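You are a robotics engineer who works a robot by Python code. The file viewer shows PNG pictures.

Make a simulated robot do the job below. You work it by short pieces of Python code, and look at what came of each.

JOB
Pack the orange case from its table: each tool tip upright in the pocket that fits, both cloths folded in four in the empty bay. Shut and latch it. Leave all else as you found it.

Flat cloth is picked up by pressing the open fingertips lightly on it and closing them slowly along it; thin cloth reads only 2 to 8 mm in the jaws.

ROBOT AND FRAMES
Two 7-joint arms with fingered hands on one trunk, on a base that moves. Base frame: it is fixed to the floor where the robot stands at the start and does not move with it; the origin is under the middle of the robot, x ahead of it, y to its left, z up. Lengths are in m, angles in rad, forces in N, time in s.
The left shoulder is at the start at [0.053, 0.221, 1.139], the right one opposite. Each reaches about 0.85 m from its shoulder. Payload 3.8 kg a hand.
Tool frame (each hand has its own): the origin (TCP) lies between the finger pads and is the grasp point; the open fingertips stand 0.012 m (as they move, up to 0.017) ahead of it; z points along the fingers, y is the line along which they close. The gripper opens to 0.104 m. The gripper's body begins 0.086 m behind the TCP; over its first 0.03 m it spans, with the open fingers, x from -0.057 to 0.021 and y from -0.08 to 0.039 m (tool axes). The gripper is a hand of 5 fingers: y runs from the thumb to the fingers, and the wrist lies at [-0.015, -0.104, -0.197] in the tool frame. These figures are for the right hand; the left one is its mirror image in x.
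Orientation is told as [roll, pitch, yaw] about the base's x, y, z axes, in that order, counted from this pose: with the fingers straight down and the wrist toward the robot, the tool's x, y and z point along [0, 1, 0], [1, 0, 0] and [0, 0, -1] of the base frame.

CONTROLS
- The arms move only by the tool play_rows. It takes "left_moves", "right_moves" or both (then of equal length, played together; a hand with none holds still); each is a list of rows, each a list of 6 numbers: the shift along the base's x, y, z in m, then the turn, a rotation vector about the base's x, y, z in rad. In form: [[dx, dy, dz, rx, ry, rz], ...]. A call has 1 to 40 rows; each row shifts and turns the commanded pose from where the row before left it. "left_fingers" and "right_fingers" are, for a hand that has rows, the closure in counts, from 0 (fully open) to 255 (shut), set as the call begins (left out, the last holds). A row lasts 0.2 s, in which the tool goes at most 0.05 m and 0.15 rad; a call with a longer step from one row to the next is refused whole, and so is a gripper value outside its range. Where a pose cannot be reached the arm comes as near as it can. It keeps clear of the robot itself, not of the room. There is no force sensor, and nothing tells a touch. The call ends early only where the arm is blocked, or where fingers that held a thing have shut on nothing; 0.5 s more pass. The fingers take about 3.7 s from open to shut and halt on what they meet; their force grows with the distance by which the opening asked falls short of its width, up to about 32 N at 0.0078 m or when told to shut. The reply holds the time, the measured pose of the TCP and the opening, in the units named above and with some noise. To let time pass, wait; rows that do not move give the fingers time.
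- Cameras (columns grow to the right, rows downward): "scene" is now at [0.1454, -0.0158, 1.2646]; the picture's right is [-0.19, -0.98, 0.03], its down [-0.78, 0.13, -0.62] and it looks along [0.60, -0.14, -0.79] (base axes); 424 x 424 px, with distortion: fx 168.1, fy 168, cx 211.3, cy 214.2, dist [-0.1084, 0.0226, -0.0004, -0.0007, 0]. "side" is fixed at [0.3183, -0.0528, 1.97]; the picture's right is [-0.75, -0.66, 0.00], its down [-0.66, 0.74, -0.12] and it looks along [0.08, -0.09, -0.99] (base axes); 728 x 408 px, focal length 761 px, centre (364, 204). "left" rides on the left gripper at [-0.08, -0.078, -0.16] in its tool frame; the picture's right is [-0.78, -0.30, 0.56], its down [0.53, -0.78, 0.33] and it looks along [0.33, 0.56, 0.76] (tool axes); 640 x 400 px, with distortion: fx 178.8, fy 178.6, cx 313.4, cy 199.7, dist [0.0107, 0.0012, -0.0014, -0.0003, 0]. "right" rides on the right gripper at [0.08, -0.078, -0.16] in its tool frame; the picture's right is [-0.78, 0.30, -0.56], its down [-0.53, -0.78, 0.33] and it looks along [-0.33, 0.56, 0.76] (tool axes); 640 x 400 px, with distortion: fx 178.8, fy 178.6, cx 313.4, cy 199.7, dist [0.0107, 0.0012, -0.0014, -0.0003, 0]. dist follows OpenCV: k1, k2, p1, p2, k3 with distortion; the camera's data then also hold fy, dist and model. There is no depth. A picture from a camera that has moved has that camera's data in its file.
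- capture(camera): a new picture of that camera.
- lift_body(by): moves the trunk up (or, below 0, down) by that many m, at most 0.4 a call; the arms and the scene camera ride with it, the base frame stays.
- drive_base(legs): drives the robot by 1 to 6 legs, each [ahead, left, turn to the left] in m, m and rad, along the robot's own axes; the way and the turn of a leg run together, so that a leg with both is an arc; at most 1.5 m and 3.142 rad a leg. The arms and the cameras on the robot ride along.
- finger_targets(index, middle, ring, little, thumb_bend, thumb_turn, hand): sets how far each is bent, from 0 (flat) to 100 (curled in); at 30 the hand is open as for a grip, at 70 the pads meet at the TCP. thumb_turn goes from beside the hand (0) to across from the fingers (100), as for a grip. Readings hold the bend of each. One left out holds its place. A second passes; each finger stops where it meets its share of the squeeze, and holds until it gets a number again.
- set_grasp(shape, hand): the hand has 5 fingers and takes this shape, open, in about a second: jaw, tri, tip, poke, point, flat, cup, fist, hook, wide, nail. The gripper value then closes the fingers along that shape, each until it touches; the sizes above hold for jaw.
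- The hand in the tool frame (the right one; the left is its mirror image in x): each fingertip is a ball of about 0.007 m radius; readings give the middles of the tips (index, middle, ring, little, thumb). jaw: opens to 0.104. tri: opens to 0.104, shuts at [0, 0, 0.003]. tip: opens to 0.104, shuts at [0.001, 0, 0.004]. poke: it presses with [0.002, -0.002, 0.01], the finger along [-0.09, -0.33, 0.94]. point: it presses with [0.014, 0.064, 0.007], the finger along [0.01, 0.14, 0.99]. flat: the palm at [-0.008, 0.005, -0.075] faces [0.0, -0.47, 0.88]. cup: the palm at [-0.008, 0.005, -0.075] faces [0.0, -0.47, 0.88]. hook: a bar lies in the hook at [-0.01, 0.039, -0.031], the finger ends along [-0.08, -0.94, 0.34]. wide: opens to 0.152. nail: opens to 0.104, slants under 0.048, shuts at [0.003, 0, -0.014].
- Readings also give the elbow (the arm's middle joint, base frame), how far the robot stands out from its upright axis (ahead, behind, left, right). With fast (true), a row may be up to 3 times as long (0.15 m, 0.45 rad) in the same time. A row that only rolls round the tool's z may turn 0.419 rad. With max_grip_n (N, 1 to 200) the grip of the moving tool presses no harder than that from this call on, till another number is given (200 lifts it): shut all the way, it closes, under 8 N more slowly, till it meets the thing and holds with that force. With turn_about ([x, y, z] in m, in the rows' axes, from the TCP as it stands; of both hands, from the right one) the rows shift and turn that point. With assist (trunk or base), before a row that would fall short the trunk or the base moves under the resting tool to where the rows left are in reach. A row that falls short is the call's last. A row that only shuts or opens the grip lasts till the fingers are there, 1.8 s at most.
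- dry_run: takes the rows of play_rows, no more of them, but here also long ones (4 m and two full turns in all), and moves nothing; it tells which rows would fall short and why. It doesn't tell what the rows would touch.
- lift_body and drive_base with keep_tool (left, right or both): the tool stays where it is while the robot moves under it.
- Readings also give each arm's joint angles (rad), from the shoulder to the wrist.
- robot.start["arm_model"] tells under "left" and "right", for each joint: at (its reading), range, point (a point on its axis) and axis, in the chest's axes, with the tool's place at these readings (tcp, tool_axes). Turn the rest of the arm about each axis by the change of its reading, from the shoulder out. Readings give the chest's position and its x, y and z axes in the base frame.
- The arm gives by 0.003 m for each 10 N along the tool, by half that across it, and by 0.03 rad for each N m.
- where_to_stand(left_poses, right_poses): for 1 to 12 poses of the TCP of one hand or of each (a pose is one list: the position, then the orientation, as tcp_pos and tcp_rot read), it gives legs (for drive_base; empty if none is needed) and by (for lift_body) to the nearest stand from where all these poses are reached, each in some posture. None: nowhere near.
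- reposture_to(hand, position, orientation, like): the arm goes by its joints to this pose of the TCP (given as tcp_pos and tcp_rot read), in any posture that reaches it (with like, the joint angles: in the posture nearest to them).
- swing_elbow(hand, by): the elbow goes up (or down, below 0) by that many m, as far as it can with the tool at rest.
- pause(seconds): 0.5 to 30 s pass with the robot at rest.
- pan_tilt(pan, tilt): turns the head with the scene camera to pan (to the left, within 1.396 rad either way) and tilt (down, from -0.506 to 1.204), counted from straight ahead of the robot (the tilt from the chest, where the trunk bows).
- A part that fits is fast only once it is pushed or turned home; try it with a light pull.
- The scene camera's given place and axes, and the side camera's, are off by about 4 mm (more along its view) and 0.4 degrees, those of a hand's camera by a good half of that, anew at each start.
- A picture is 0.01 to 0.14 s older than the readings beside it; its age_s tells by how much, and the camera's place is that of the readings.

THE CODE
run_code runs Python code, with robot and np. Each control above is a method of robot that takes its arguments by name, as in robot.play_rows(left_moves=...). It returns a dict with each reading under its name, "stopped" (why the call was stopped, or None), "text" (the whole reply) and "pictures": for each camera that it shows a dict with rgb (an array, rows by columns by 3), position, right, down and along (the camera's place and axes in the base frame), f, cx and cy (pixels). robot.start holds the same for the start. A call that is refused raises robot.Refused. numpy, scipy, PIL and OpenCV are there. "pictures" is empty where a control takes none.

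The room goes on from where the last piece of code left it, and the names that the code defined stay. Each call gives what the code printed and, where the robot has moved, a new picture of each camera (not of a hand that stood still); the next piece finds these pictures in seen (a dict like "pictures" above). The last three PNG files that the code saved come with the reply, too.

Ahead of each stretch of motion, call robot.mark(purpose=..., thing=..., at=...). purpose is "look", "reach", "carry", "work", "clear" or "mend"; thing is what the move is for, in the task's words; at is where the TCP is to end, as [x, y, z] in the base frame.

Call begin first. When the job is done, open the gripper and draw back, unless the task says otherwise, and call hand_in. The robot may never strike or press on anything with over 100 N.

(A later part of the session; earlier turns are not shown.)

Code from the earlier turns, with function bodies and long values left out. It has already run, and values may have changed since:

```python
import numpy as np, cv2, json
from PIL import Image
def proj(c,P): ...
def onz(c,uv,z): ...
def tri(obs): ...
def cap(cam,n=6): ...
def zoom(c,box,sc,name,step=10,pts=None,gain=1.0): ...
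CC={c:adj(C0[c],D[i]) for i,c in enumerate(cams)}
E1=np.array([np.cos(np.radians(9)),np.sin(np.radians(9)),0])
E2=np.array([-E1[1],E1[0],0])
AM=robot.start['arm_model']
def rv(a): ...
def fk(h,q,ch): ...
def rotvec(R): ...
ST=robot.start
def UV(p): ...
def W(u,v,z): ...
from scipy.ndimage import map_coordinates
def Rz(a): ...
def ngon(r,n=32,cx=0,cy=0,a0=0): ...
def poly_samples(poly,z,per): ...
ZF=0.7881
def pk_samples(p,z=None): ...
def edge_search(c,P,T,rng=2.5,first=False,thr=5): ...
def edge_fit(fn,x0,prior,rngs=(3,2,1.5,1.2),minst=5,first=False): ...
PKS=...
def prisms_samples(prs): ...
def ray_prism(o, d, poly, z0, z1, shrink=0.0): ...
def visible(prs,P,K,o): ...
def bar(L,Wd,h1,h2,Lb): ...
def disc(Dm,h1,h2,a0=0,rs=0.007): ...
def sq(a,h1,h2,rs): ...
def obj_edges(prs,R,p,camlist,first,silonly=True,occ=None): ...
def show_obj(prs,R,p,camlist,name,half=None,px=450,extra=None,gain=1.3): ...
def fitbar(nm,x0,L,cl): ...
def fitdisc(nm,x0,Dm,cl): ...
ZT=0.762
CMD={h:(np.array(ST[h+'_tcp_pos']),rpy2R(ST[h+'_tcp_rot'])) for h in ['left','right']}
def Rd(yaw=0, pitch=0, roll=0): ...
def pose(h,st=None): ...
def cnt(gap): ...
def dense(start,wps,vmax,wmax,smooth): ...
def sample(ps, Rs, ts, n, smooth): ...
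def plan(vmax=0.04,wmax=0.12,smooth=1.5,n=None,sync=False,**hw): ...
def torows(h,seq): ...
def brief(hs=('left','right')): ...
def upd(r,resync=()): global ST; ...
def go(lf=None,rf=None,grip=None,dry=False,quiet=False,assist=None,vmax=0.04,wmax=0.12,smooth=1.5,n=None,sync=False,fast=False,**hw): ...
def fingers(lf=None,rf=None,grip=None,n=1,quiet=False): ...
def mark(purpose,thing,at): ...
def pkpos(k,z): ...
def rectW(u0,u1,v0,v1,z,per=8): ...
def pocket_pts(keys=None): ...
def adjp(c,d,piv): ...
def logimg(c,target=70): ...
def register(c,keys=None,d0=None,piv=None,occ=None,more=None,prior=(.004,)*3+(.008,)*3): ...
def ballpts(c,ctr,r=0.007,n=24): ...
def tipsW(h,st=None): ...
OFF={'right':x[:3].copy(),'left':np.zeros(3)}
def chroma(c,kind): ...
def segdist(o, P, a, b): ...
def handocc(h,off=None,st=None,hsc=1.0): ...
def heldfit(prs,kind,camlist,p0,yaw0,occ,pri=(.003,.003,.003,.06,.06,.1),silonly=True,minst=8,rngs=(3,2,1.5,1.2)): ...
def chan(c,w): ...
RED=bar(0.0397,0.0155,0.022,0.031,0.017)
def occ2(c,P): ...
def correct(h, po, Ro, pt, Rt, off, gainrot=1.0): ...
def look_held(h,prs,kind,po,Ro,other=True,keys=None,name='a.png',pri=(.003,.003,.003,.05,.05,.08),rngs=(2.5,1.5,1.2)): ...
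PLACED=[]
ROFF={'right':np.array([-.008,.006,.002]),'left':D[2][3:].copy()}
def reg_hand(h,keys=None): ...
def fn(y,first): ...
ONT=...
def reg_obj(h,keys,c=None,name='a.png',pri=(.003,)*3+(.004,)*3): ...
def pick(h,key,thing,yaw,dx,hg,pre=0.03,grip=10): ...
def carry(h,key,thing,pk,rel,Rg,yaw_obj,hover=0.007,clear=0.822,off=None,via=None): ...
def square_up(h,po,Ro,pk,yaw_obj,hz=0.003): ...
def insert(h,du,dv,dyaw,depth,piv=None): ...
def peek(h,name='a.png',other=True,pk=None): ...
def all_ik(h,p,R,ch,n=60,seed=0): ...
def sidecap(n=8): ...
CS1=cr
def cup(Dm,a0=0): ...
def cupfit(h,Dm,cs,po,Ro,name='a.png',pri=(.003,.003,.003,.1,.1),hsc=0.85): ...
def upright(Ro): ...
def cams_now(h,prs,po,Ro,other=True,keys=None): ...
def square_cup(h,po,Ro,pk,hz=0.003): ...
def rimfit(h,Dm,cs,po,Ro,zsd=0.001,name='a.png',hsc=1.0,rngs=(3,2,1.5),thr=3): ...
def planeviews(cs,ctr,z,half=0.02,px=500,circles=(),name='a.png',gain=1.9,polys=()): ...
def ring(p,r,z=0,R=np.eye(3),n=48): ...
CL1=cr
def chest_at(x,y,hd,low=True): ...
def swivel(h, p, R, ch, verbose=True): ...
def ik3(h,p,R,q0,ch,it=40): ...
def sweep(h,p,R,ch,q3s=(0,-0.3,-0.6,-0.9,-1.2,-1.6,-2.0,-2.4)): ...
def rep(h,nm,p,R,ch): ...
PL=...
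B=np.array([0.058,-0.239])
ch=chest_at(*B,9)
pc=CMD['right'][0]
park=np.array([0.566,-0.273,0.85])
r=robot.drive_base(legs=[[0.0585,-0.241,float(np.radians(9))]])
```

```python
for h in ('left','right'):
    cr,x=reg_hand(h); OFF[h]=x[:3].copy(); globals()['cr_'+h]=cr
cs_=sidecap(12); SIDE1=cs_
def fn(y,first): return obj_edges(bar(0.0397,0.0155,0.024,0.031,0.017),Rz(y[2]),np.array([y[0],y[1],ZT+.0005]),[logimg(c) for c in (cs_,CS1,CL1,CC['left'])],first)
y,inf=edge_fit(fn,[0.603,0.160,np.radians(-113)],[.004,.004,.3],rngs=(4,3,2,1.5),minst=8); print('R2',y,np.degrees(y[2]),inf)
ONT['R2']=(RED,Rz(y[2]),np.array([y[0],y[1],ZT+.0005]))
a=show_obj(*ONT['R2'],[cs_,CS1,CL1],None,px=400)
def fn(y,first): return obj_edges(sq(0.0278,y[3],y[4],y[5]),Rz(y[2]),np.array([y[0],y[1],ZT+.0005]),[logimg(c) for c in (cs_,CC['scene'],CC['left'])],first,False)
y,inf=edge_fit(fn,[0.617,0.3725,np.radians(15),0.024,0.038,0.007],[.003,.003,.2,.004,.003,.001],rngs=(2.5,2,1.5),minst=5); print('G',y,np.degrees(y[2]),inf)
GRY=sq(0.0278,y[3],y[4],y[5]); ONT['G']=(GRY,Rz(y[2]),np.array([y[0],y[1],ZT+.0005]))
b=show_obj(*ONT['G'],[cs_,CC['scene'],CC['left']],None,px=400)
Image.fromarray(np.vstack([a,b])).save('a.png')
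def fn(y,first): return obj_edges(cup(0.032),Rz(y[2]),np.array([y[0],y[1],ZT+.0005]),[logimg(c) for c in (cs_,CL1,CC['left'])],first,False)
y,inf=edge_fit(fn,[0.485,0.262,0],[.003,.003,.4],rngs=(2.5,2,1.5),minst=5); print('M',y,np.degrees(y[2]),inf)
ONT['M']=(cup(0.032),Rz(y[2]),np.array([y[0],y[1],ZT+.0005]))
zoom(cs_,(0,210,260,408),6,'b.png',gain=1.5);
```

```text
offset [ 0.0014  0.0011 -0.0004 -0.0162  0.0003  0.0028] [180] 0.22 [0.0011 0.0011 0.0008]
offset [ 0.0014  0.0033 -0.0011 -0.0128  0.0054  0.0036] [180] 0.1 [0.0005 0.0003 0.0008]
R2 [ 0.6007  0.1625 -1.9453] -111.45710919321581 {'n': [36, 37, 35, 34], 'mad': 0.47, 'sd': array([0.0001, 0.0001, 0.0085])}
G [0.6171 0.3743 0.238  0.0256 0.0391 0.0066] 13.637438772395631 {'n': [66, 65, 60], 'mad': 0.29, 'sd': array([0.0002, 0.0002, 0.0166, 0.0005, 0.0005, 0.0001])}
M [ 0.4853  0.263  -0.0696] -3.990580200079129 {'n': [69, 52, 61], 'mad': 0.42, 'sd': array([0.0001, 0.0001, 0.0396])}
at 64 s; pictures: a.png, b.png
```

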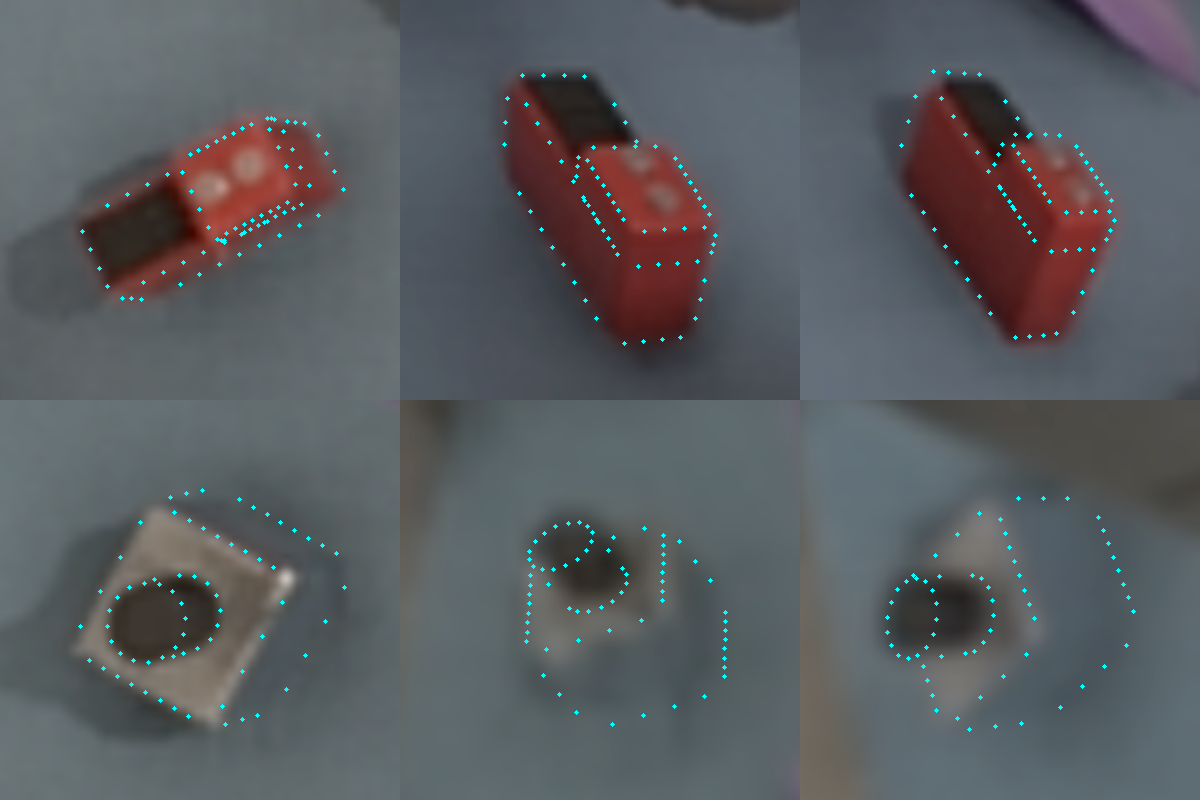

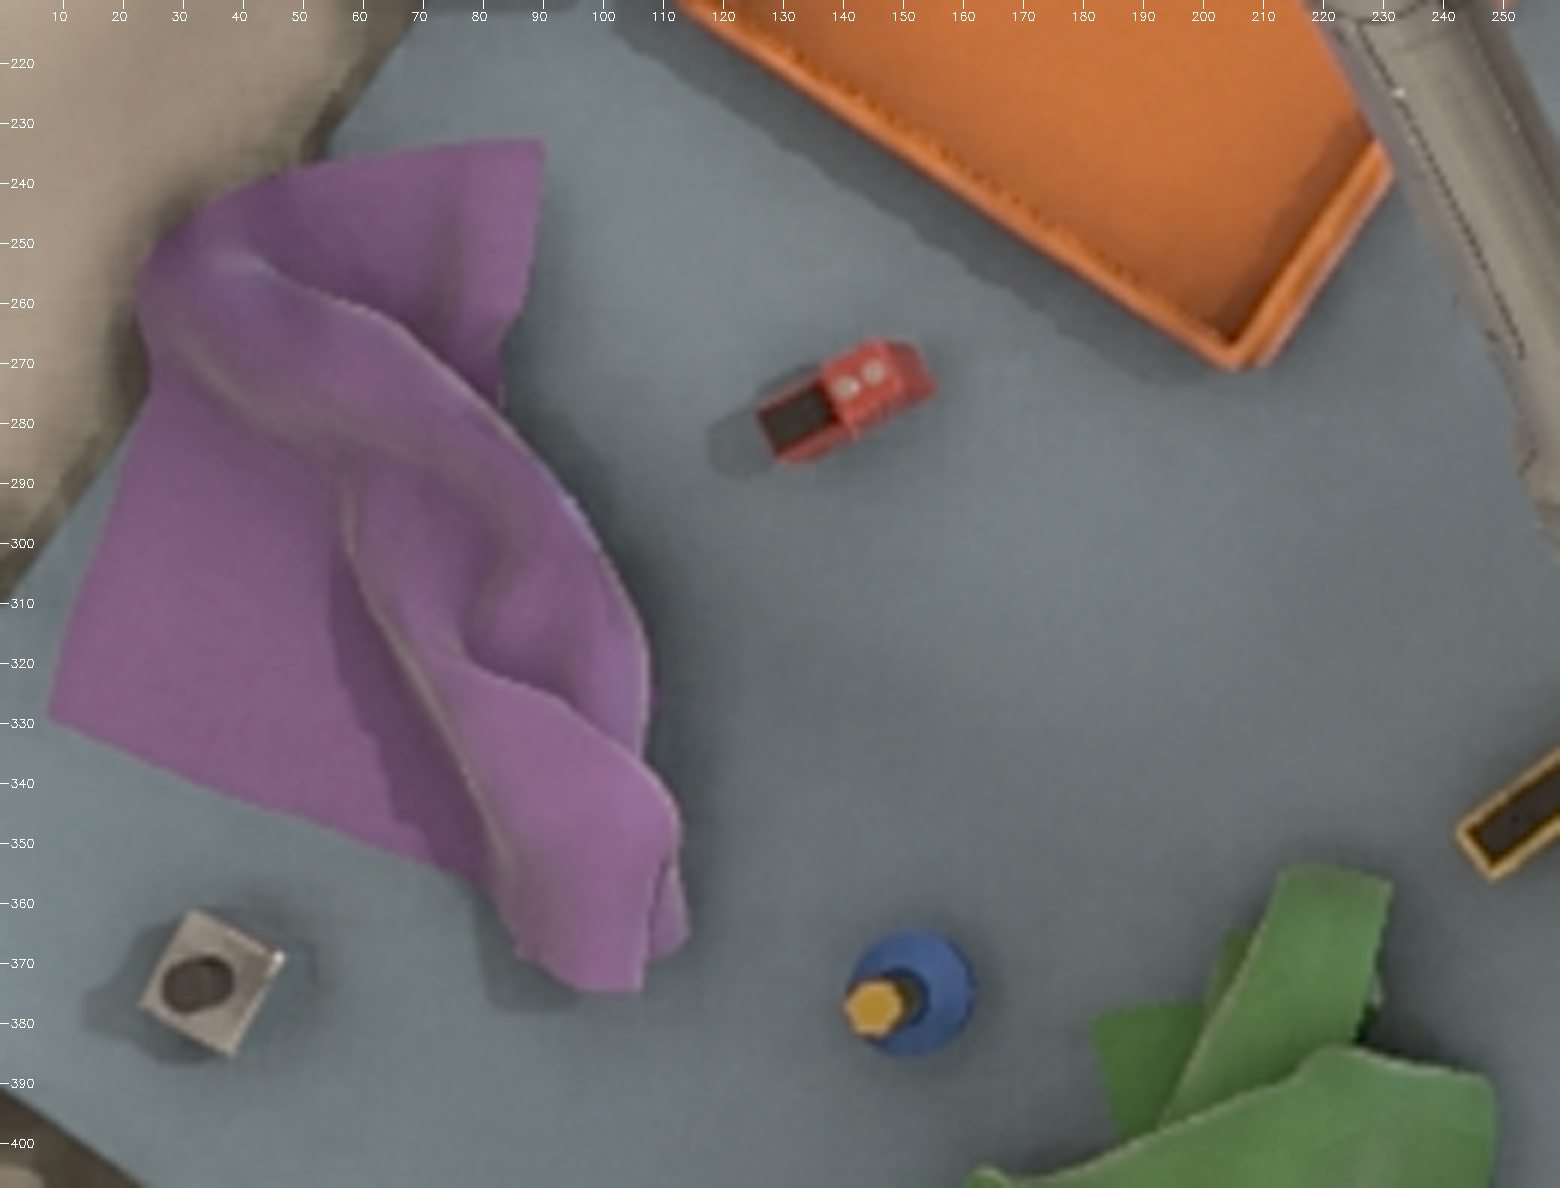

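```python
def border(c,b):
    u0,u1,v0,v1,zr=b; cu,cv=UV(c['position']); P=[];T=[]
    for a,e,out in (((u0,v0),(u1,v0),cv<v0),((u1,v0),(u1,v1),cu>u1),((u1,v1),(u0,v1),cv>v1),((u0,v1),(u0,v0),cu<u0)):
        a=np.array(a);e=np.array(e)
        for t in np.linspace(.05,.95,16):
            q=a+(e-a)*t; P.append(W(q[0],q[1],zr if out else ZF)); d=(e-a)/np.linalg.norm(e-a); T.append(d[0]*E1+d[1]*E2)
    return np.array(P),-np.array(T)
def fn(y,first): return [(logimg(c),*border(c,y),np.ones(64,bool)) for c in (CC['side'],CC['left'],CC['right'])]
BD,inf=edge_fit(fn,[0.540,0.708,-0.343,-0.176,0.792],[.003]*5,rngs=(3,2,1.5),minst=10,first=True); print(BD,inf)
def register(c,keys=None,d0=None,piv=None,occ=None,more=None,prior=(.004,)*3+(.005,)*3):
    P,T=pocket_pts(keys); P2,T2=border(c,BD); P=np.r_[P,P2];T=np.r_[T,T2]; piv=c['position'] if piv is None else piv
    vis=np.ones(len(P),bool) if occ is None else ~occ(P)
    cl=logimg(c); vis&=((P-c['position'])@c['along'])>0.02
    g=cv2.GaussianBlur(cl['rgb'].mean(2),(0,0),0.8); gx=cv2.Sobel(g,cv2.CV_32F,1,0)/8; gy=cv2.Sobel(g,cv2.CV_32F,0,1)/8
    def score(d):
        cc=adjp(c,d,piv); uv=proj(cc,P[vis]); t=proj(cc,P[vis]+T[vis]*1e-4)-uv; t/=np.linalg.norm(t,axis=1,keepdims=True)
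        a=map_coordinates(gx,uv[:,::-1].T,order=1); b=map_coordinates(gy,uv[:,::-1].T,order=1)
        return np.minimum(np.abs(-a*t[:,1]+b*t[:,0]),4).sum()
    best=np.zeros(6) if d0 is None else np.array(d0,float)
    for stp,n in ((0.001,3),(0.0004,2)):
        cand=[best+np.r_[i*stp,j*stp,k*stp,0,0,0] for i in range(-n,n+1) for j in range(-n,n+1) for k in (-1,0,1)]
        best=cand[int(np.argmax([score(d) for d in cand]))]
    def fn(x,first): return [(adjp(cl,x+0,piv),P,T,vis)]
    x,inf=edge_fit(fn,best,prior,rngs=(2,1.5,1.2),minst=3,first=True)
    return adjp(c,x,piv),x,inf
for h in ('left','right'):
    cr,x=reg_hand(h); OFF[h]=x[:3].copy(); ROFF[h]=x[3:].copy(); globals()['cr_'+h]=cr
zoom(cr_right,(40,20,290,190),5,'a.png',gain=1.6,pts=proj(cr_right,np.r_[pocket_pts()[0],border(cr_right,BD)[0]]))
o=ONT['R2'][2]
go(dry=True,left=[(o+[0,0,0.09],Rd(-18)),(o+[0,0,0.025],Rd(-21.5))])
```

```text
[ 0.5398  0.709  -0.3459 -0.1752  0.7903] {'n': [64, 61, 62], 'mad': 0.2, 'sd': array([0.0002, 0.0001, 0.0002, 0.0001, 0.0003])}
offset [ 0.0011  0.0007 -0.0003 -0.0145 -0.0006  0.004 ] [235] 0.19 [0.0007 0.0007 0.0005]
offset [ 0.0006  0.0039 -0.     -0.0169  0.0025  0.0021] [239] 0.14 [0.0004 0.0002 0.0007]
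left rows 10 model err 0.0000 q [ 0.53  0.51 -0.04  1.49  0.83 -1.31 -0.53] elbow [0.1943 0.1491 0.9135] max elbow v 0.122
['every row is in reach']
at 64 s; pictures: scene, side, a.png
```

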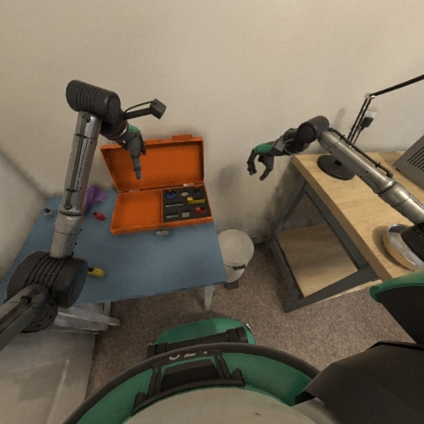

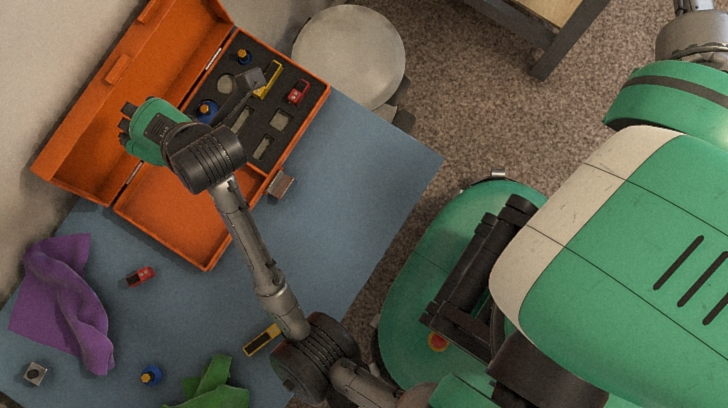

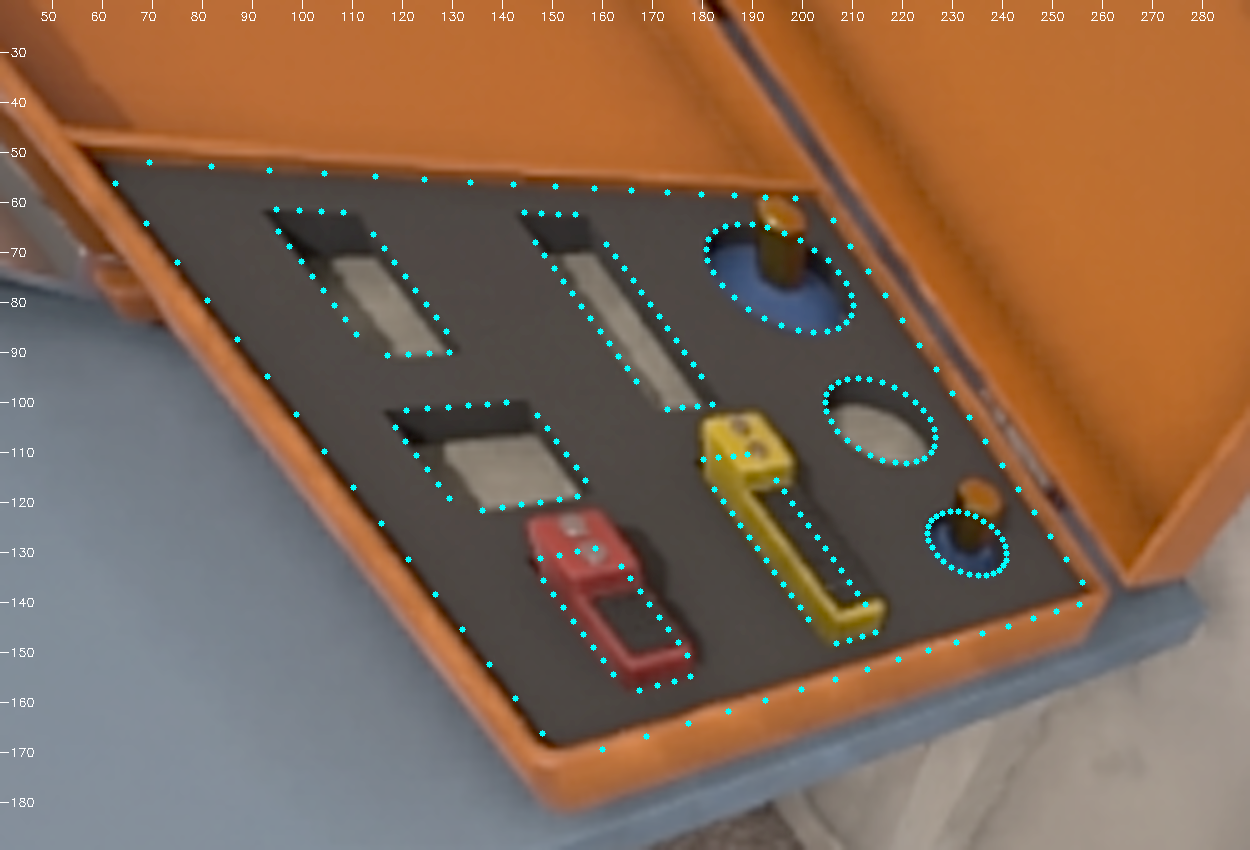

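```python
BD=np.array([0.5398,0.709,-0.3436,-0.1752,0.7905])
cr,x=reg_hand('right'); OFF['right']=x[:3].copy(); ROFF['right']=x[3:].copy()
o=ONT['R2'][2]; tgt=o+[0,0,0.0225]-OFF['left']; mark('reach','red tool tip',tgt)
r=robot.set_grasp(shape='tri',hand='left'); upd(r)
go(left=[(tgt+[0,-0.01,0.075],Rd(-18)),(tgt+[0,0,0.035],Rd(-21.5),0.025)],lf=cnt(0.034))
cr,x=reg_obj('left',['R2','M','Y2'],name=None); c=cap('left',8)
pts=np.concatenate([proj(c,ballpts(c,t)) for t in tipsW('left')[[0,1,4]]])
a=zoom(c,(280,185,380,275),5,'a.png',gain=1.8,pts=pts)
b=np.hstack([show_obj(*ONT[k],[cr],None,px=450,gain=1.5) for k in ['R2','M']])
Image.fromarray(np.hstack([a,b])).save('a.png')
```

```text
offset [ 0.0008  0.0036  0.0003 -0.0172  0.0037  0.0024] [242] 0.1 [0.0004 0.0002 0.0006]
left tcp [0.599  0.1637 0.8203] uv [0.6172 0.068 ] rpy [ -0.2   0.  -21.7] err mm [-0.6  1.9  0. ] gap 0.0337 elb [0.1949 0.168  0.927 ] v=0.135 q [0.569, 0.581, -0.075, 1.545, 0.894, -1.347, -0.461]
t 67.6 chest [0.0895, -0.2327, 1.1447] base [0.0743, -0.2323, 0.156] stopped: None
offset [ 0.0017 -0.0021 -0.0014 -0.0137  0.0009 -0.0006] [32, 12, 0] 0.19 [0.0003 0.0002 0.0005]
at 68 s; pictures: scene, left, side, a.png
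```

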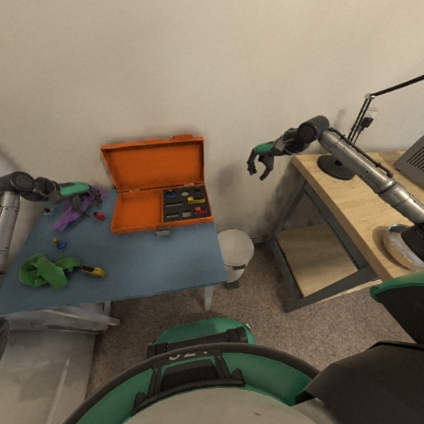

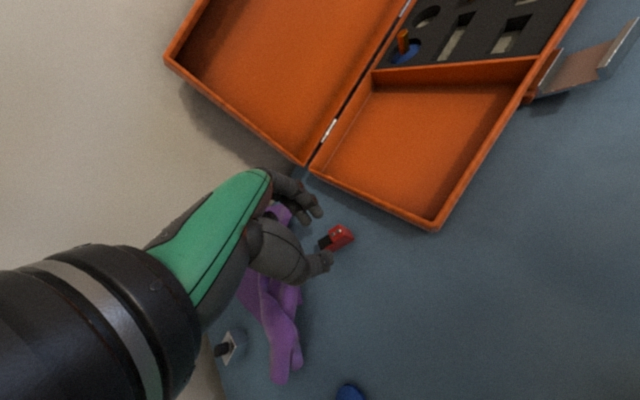

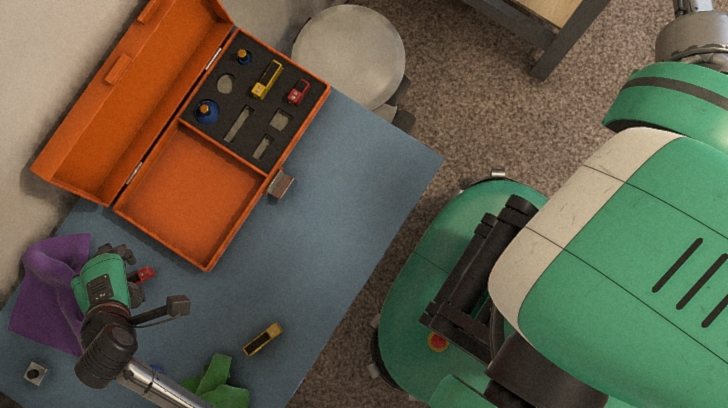

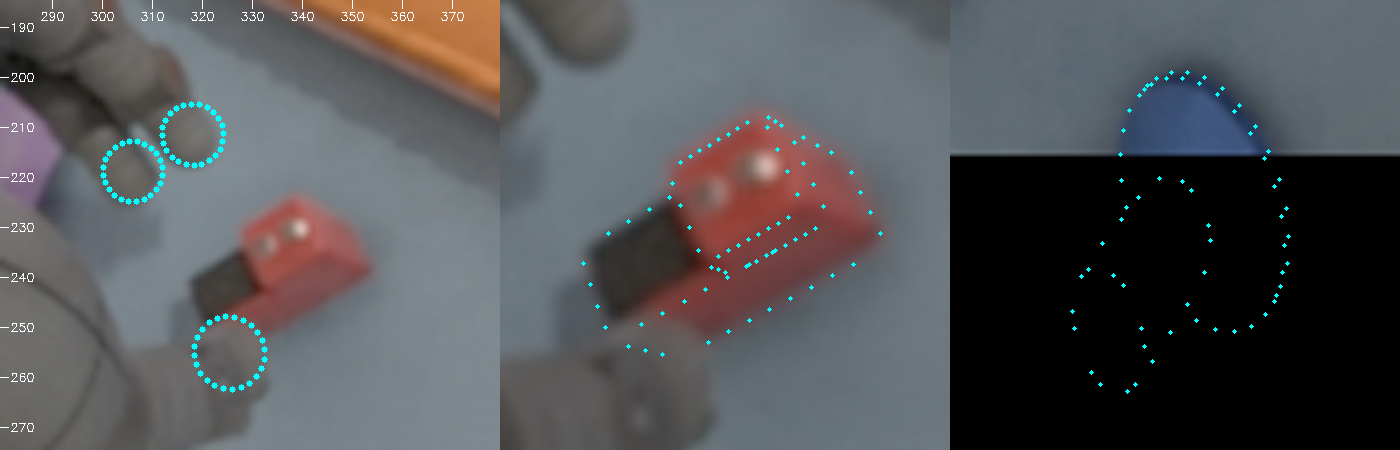

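```python
OFF['left']=x[:3].copy(); CMD['left']=(pose('left')[0],CMD['left'][1])
rel,Rg=pick('left','R2','red tool tip',-21.5,-0.003,0.019,pre=0.03,grip=8)
assert ST['left_finger_gap']>0.006
OFF['left']=np.array([0.001,0.0,-0.0008])
po,Ro=carry('left','R2','red tool tip','RL',rel,Rg,np.radians(-81),hover=0.007,clear=0.812)
def barfit(h,prs,kind,cs,po,Ro,yaw0,name='a.png',pri=(.003,.003,.003,.05,.05,.08),rngs=(3.5,2.5,1.5,1.2)):
    oc=handocc(h); Z=[]; w={'red':[1.3,-.3,-.3],'yellow':[.7,.5,-.5],'grey':[.33,.33,.33]}[kind]
    for f in (logimg,lambda c:chan(c,w)):
        cl2=[f(k) for k in cs]
        def fn(z,first): return obj_edges(prs,rv(z[3:6])@Ro,po+z[:3],cl2,first,True,oc)
        z,inf=edge_fit(fn,np.zeros(6),pri,rngs=rngs,minst=6); Z.append(z)
        print(UV(po+z[:3]),(po+z[:3])[2].round(4),np.degrees(rotvec(rv(z[3:6])@Ro@Rz(-yaw0))).round(1),inf['n'],inf['mad'],inf['sd'])
    z=np.mean(Z,0); po2=po+z[:3]; Ro2=rv(z[3:6])@Ro
    show_obj(prs,Ro2,po2,cs,name,px=600,gain=1.8,extra=pocket_pts()[0]); return po2,Ro2
cs=cams_now('left',RED,po,Ro); po,Ro=barfit('left',RED,'red',cs,po,Ro,np.radians(-81)); print(PKS['RL'])
```

```text
left gap 0.0121 bend [67.0, 66.0, 98.0, 99.0, 64.0, 100.0] tips [[-0.0091, 0.0104, 0.004], [0.0093, 0.0123, 0.0038], [0.0253, -0.0073, -0.0604], [0.0363, -0.0067, -0.0663], [0.0003, -0.015, 0.0027]] err [-0.  -0.5  0.2] t 70.3 None
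left tcp [ 0.5954 -0.1202  0.819 ] uv [ 0.5693 -0.2119] rpy [-0.2 -0.1  8.7] err mm [-0.2 -1.   0.4] gap 0.0121 elb [0.2441 0.063  0.896 ] v=0.024 q [0.653, 0.229, -0.714, 1.817, 0.079, -1.555, 0.74]
t 73.1 chest [0.0896, -0.2327, 1.1445] base [0.0743, -0.2323, 0.156] stopped: None
left offset [ 0.0022  0.0007  0.0016 -0.0161 -0.0004  0.007 ] [164] 0.14
right offset [ 0.0011  0.0034 -0.0006 -0.0146  0.0041  0.0028] [212] 0.1
[ 0.5679 -0.2085] 0.7996 [-0.1 -0.7 -1.8] [22, 30] 0.17 [0.0002 0.0003 0.0004 0.0129 0.008  0.0093]
[ 0.5679 -0.2086] 0.7997 [-0.2 -1.  -1.9] [22, 30] 0.21 [0.0002 0.0004 0.0004 0.0123 0.0077 0.0089]
(0.5705, -0.2076, 0.018, 0.042)
at 73 s; pictures: scene, left, side, a.png
```

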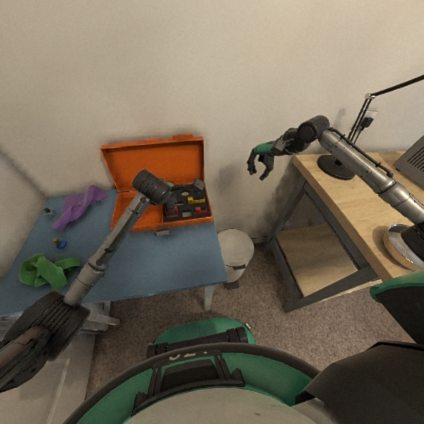

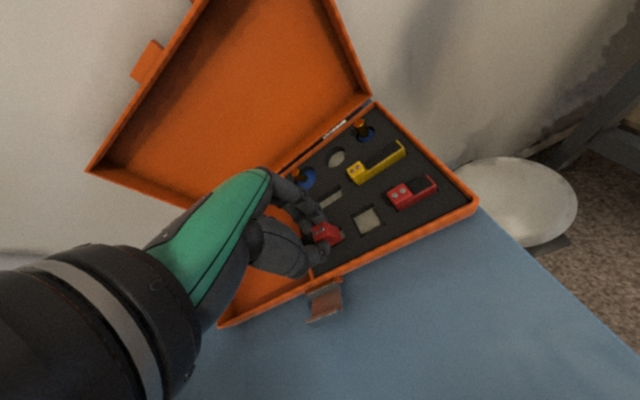

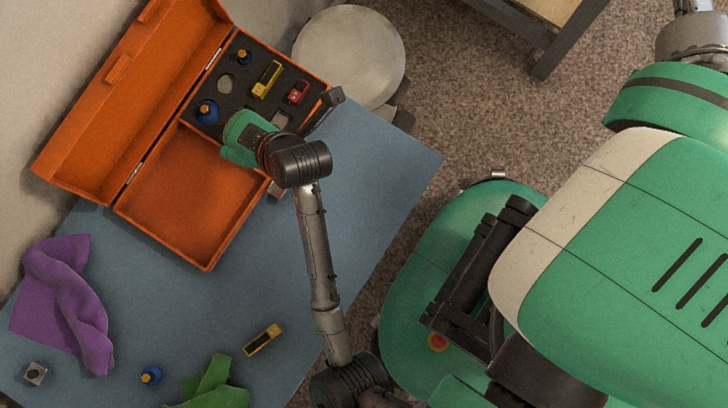

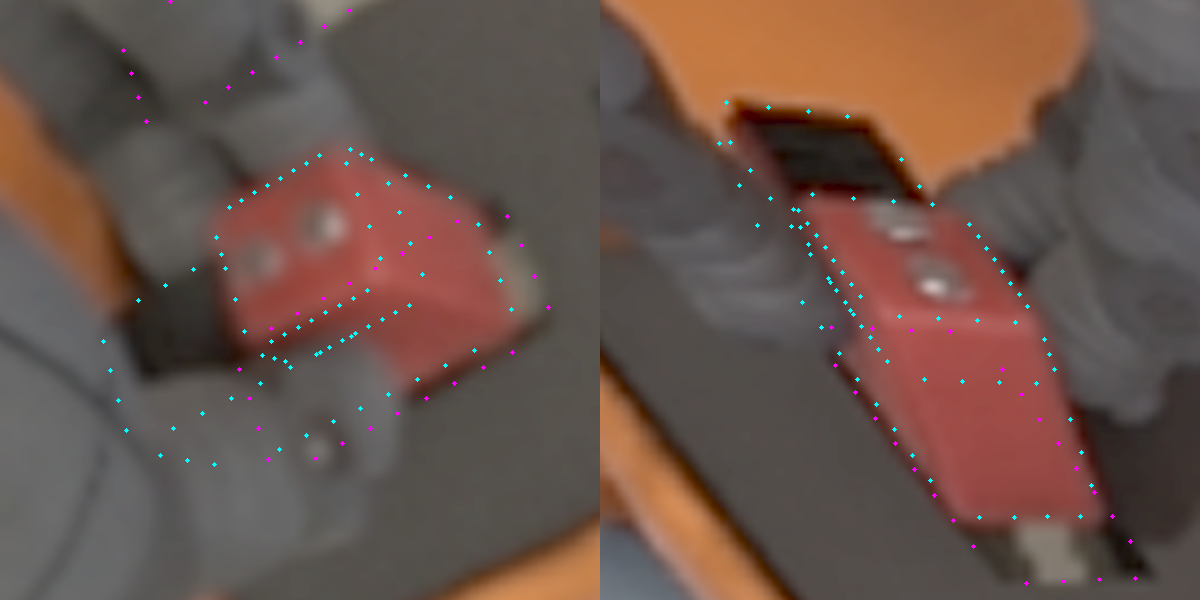

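```python
po,Ro=square_up('left',po,Ro,'RL',np.radians(-81),hz=0.0035)
cs=cams_now('left',RED,po,Ro); po,Ro=barfit('left',RED,'red',cs,po,Ro,np.radians(-81),rngs=(2,1.5,1.2)); print(PKS['RL'])
```

```text
corr mm [ 2.8  1.4 -8.1] [0.1 0.8 1.9]
left tcp [ 0.5985 -0.1187  0.8104] uv [ 0.5726 -0.2109] rpy [ 0.   0.8 10.7] err mm [ 0.1 -0.9 -0.1] gap 0.0121 elb [0.2448 0.0591 0.8959] v=0.020 q [0.654, 0.213, -0.716, 1.782, 0.061, -1.559, 0.763]
t 74.0 chest [0.0897, -0.2328, 1.1445] base [0.0743, -0.2323, 0.156] stopped: None
left offset [ 0.002   0.0008  0.0014 -0.0171 -0.0019  0.0066] [164] 0.12
right offset [ 0.001   0.0035  0.     -0.016   0.0039  0.0026] [204] 0.1
[ 0.5701 -0.2086] 0.7921 [-0.6  0.5 -0.3] [23, 30] 0.18 [0.0002 0.0003 0.0004 0.012  0.0076 0.0084]
[ 0.5703 -0.2082] 0.7918 [-0.3  0.  -0.5] [23, 30] 0.12 [0.0002 0.0003 0.0004 0.0125 0.0072 0.0087]
(0.5705, -0.2076, 0.018, 0.042)
at 74 s; pictures: scene, left, side, a.png
```

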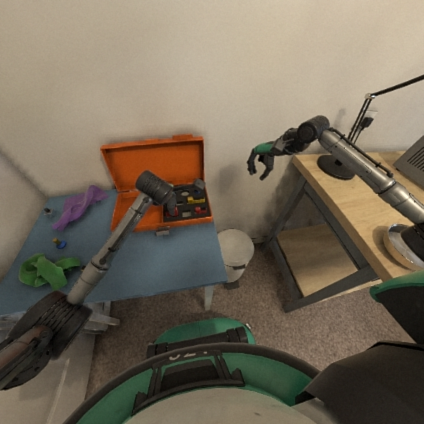

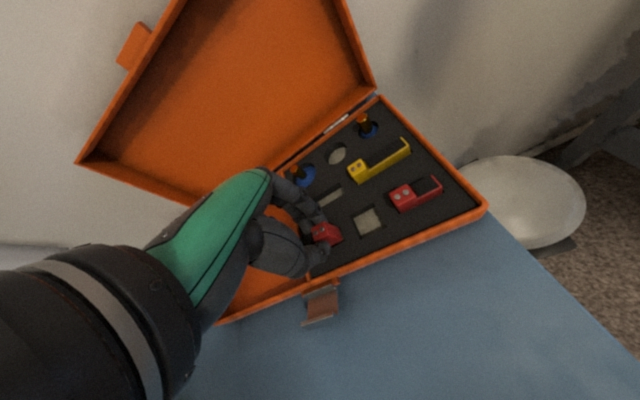

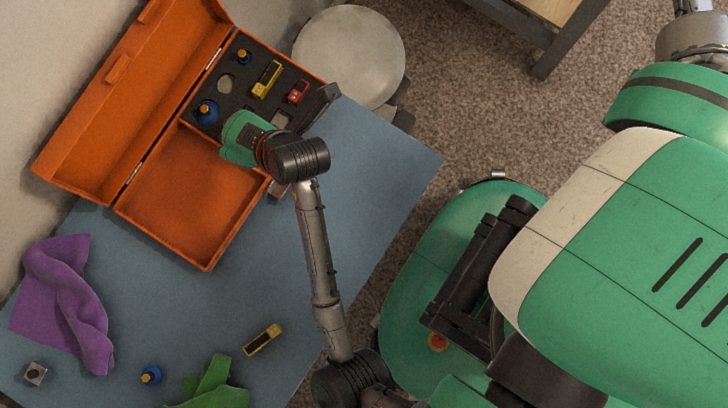

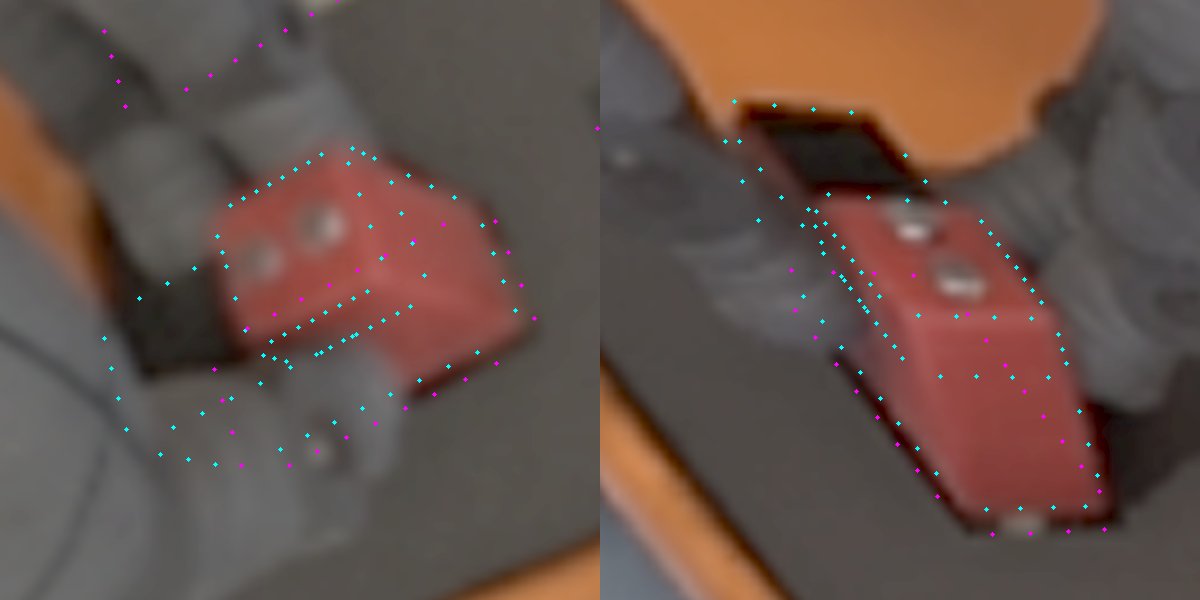

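```python
insert('left',0.0003,0.0009,0.4,0.011); print(ST['left_fingertips']); peek('left')
o=ONT['G'][2]
```

```text
left tcp [ 0.5989 -0.1174  0.7994] uv [ 0.5732 -0.2096] rpy [ 0.   0.8 11.2] err mm [ 0.3 -0.6 -0.1] gap 0.0121 elb [0.2419 0.058  0.8941] v=0.019 q [0.641, 0.215, -0.719, 1.765, 0.047, -1.532, 0.773]
t 75.2 chest [0.0896, -0.2328, 1.1445] base [0.0743, -0.2323, 0.156] stopped: None
[[-0.0091, 0.0104, 0.004], [0.0093, 0.0123, 0.0038], [0.0248, -0.0056, -0.0654], [0.0371, -0.0067, -0.0712], [0.0003, -0.015, 0.0027]]
at 75 s; pictures: scene, left, side, a.png
```

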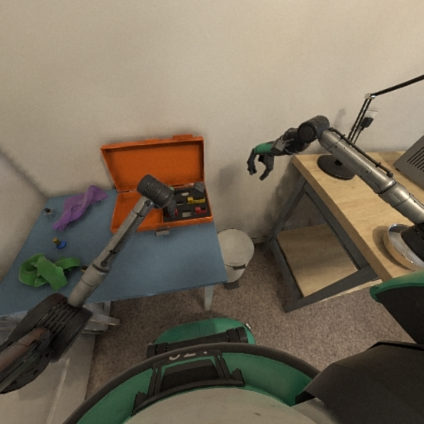

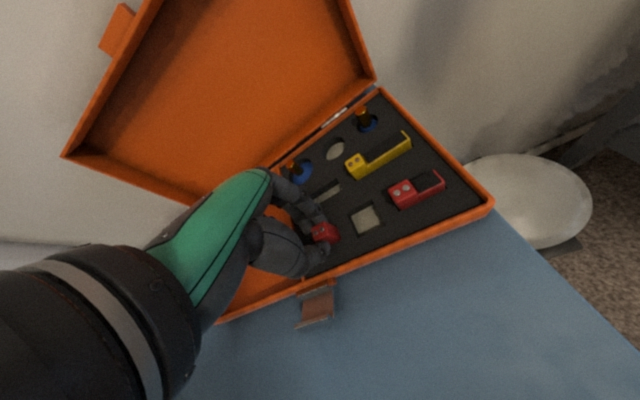

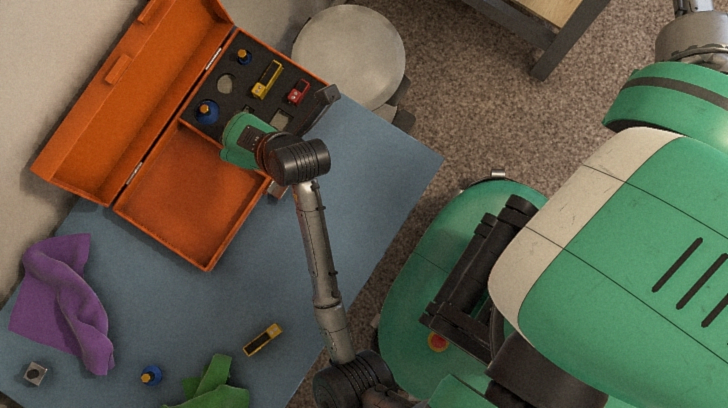

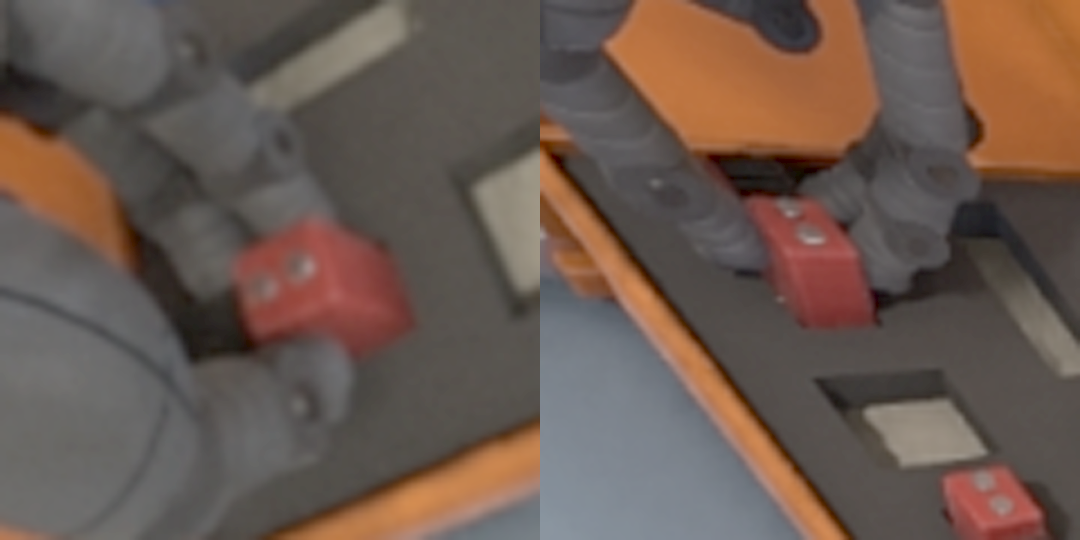

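```python
pc=CMD['left'][0]; mark('clear','red tool tip',pc+[0,0,0.04])
fingers(lf=cnt(0.027),quiet=True)
PLACED.append((RED,Rz(np.radians(-81)),pkpos('RL',ZF-0.012)))
OFF['left']=np.array([0.0017,-0.002,-0.0014]); RG=Rd(13.6,0,8)
tgt=ONT['G'][2]+[0,0,0.024]-OFF['left']; mark('reach','grey tool tip',tgt)
w=[(pc+[0,0,0.05],None,0.03),(tgt+[0,-0.04,0.085],RG),(tgt+[0,0,0.04],RG,0.025)]
go(left=w,dry=True)
go(left=w,lf=cnt(0.046))
cr,x=reg_obj('left',['G','M'],name=None)
a=zoom(cr,(200,130,400,330),4,'a.png',gain=1.6); b=show_obj(*ONT['G'],[cr],None,px=800,gain=1.5); Image.fromarray(np.hstack([a,b])).save('a.png')
```

```text
left rows 17 model err 0.0000 q [ 0.8   0.75 -0.17  1.11  0.66 -1.11 -0.15] elbow [0.2173 0.209  0.9843] max elbow v 0.176
['every row is in reach']
left tcp [0.6154 0.3757 0.8278] uv [0.6666 0.2748] rpy [ 8.   0.1 13.4] err mm [-0.  -0.6 -0.1] gap 0.0429 elb [0.216  0.212  0.9869] v=0.176 q [0.808, 0.768, -0.202, 1.107, 0.684, -1.1, -0.143]
t 80.9 chest [0.0895, -0.2327, 1.1447] base [0.0743, -0.2323, 0.156] stopped: None
offset [ 0.0015 -0.0016  0.0002 -0.0141 -0.0018  0.0087] [23, 10] 0.27 [0.0003 0.0003 0.0004]
at 81 s; pictures: scene, left, side, a.png
```

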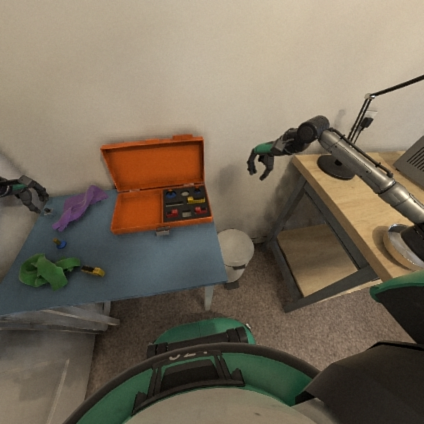

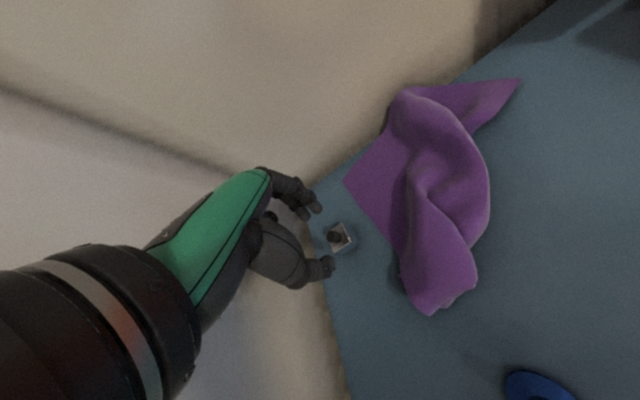

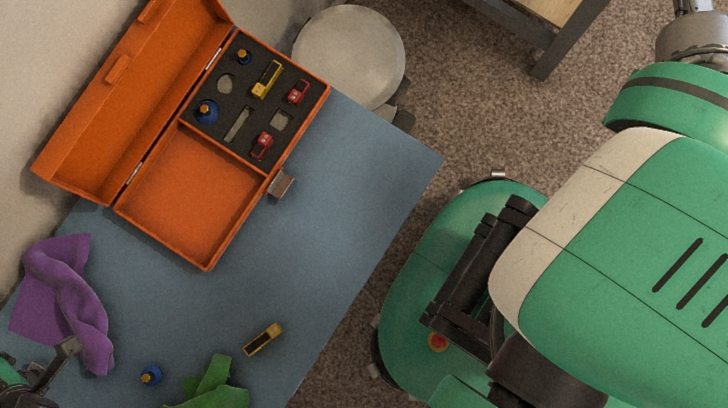

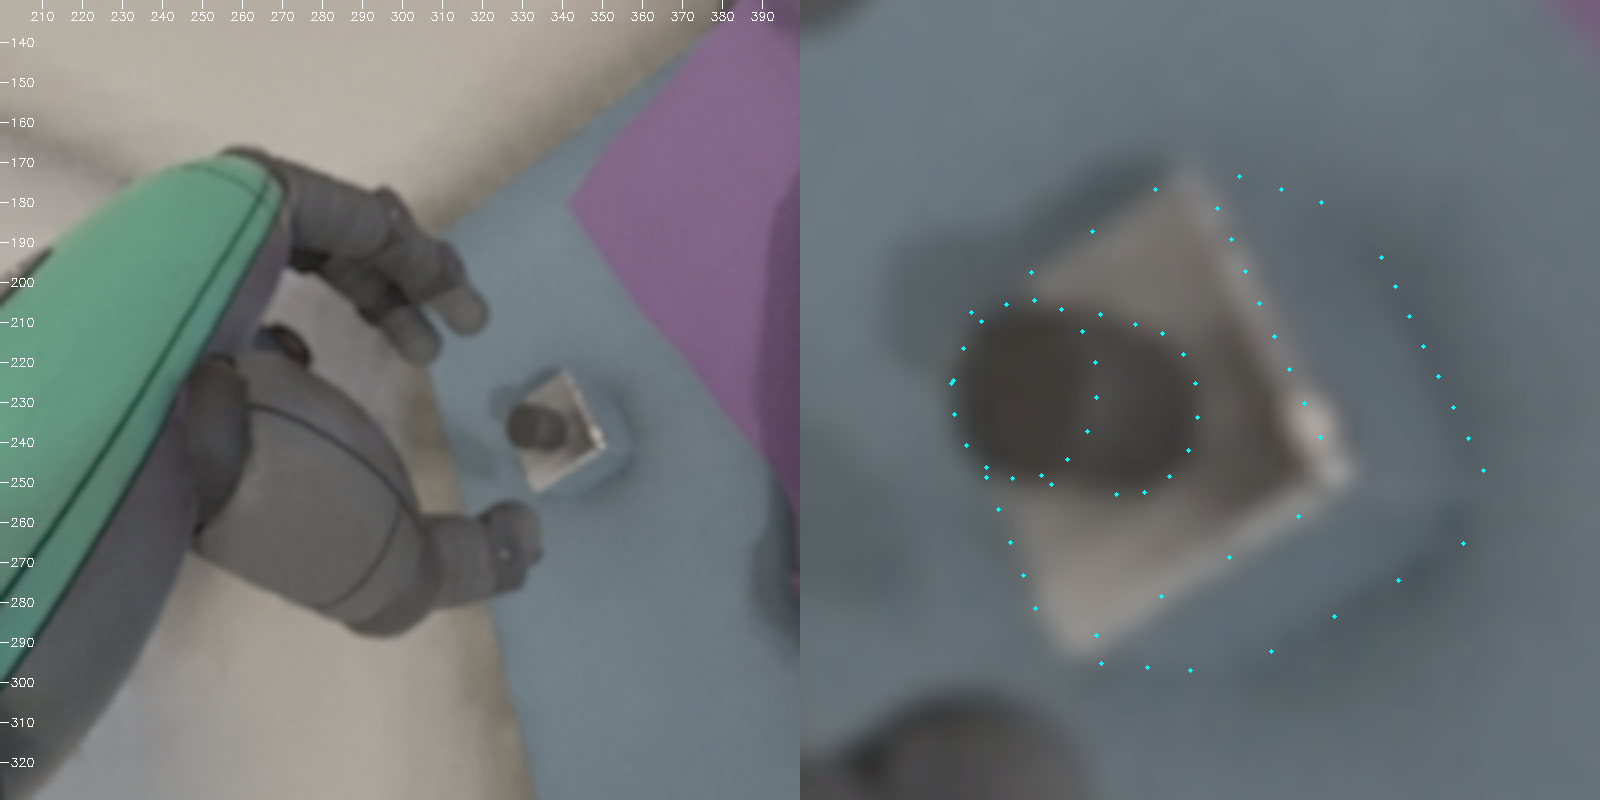

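```python
CG1=cr; OFF['left']=np.array([0.0015,-0.0018,-0.0004])
def topedges(prs,R,p,cl,first,occ=None):
    L=obj_edges(prs,R,p,cl,first,False,occ)
    if first:
        for c,P,T,vis in L: vis&=((P-p)@R)[:,2]>prs[0][2]-0.0005
    return L
def fn(y,first): return topedges(sq(y[6],y[3],y[4],y[5]),Rz(y[2]),np.array([y[0],y[1],ZT+.0005]),[logimg(c) for c in (SIDE1,cr,CC['left'])],first)
y,inf=edge_fit(fn,[0.6171,0.3743,0.25,0.026,0.039,0.0066,0.028],[.002,.002,.1,.002,.002,.001,.0005],rngs=(2,1.5,1.2),minst=5); print('G',y,np.degrees(y[2]),inf)
GRY=sq(y[6],y[3],y[4],y[5]); ONT['G']=(GRY,Rz(y[2]),np.array([y[0],y[1],ZT+.0005]))
def pick(h,key,thing,R,dx,hg,pre=0.03,grip=10):
    prs,Ro,po=ONT[key]; CMD[h]=(pose(h)[0],CMD[h][1])
    tgt=po+[0,0,hg]-0.0035*R[:,2]+dx*R[:,0]-OFF[h]; mark('reach',thing,tgt); f={h[0]+'f':cnt(pre)}
    go(**{h:[(tgt+[0,0,0.02],R,0.02),(tgt,R,0.015)]},**f,quiet=True,smooth=1.0)
    r=fingers(**{h[0]+'f':255},grip=grip,n=1)
    return (pose(h)[0]+OFF[h]-po), R@np.eye(3)
rel,Rg=pick('left','G','grey tool tip',Rd(np.degrees(y[2]),0,8),0,0.020,pre=0.045,grip=12)
assert ST['left_finger_gap']>0.018
OFF['left']=np.array([0.002,0.0008,0.0008])
po,Ro=carry('left','G','grey tool tip','SQ',rel,Rg,np.radians(9),hover=0.007,clear=0.83)
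cs=cams_now('left',GRY,po,Ro)
def cubefit(h,cs,po,Ro,name='a.png',rngs=(3.5,2.5,1.5,1.2),pri=(.003,.003,.002,.04,.04,.08)):
    oc=handocc(h); cl=[logimg(c) for c in cs]
    def fn(z,first): return topedges(GRY,rv(z[3:6])@Ro,po+z[:3],cl,first,oc)
    z,inf=edge_fit(fn,np.zeros(6),pri,rngs=rngs,minst=5); po=po+z[:3]; Ro=rv(z[3:6])@Ro
    print(UV(po),po[2].round(4),np.degrees(rotvec(Ro@Rz(np.radians(-9)))).round(1),inf)
    show_obj(GRY,Ro,po,cs,name,px=650,gain=1.9,extra=pocket_pts()[0]); return po,Ro
po,Ro=cubefit('left',cs,po,Ro); print(PKS['SQ'])
```

```text
G [0.6171 0.3744 0.262  0.0246 0.0393 0.0064 0.0282] 15.012055183714837 {'n': [50, 49, 45], 'mad': 0.23, 'sd': array([0.0001, 0.0002, 0.0149, 0.0005, 0.0005, 0.0001, 0.0002])}
left gap 0.0205 bend [63.0, 63.0, 99.0, 100.0, 60.0, 100.0] tips [[-0.0088, 0.0166, 0.0035], [0.0088, 0.0163, 0.0035], [0.0248, -0.0072, -0.0611], [0.036, -0.0078, -0.068], [-0.0005, -0.0222, 0.003]] err [ 0.1 -0.6  0.2] t 84.4 None
left tcp [ 0.6022 -0.1702  0.8198] uv [ 0.5682 -0.2623] rpy [8.  0.1 8.9] err mm [ 0.  -1.3  1.8] gap 0.0205 elb [0.2919 0.039  0.927 ] v=-0.007 q [0.855, 0.14, -0.962, 1.649, 0.061, -1.658, 0.876]
t 88.8 chest [0.0897, -0.2329, 1.1445] base [0.0743, -0.2323, 0.156] stopped: None
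left offset [ 0.0035  0.0025 -0.0006 -0.0139 -0.0069 -0.0005] [105] 0.19
right offset [ 0.0008  0.0035  0.0002 -0.0166  0.0048  0.0016] [146] 0.1
[ 0.5671 -0.2601] 0.7957 [-1.9  0.6  0.1] {'n': [23, 30], 'mad': 0.38, 'sd': array([0.0007, 0.0009, 0.0009, 0.0164, 0.0194, 0.0249])}
(0.5705, -0.2594, 0.03, 0.03)
at 89 s; pictures: scene, left, side, a.png
```

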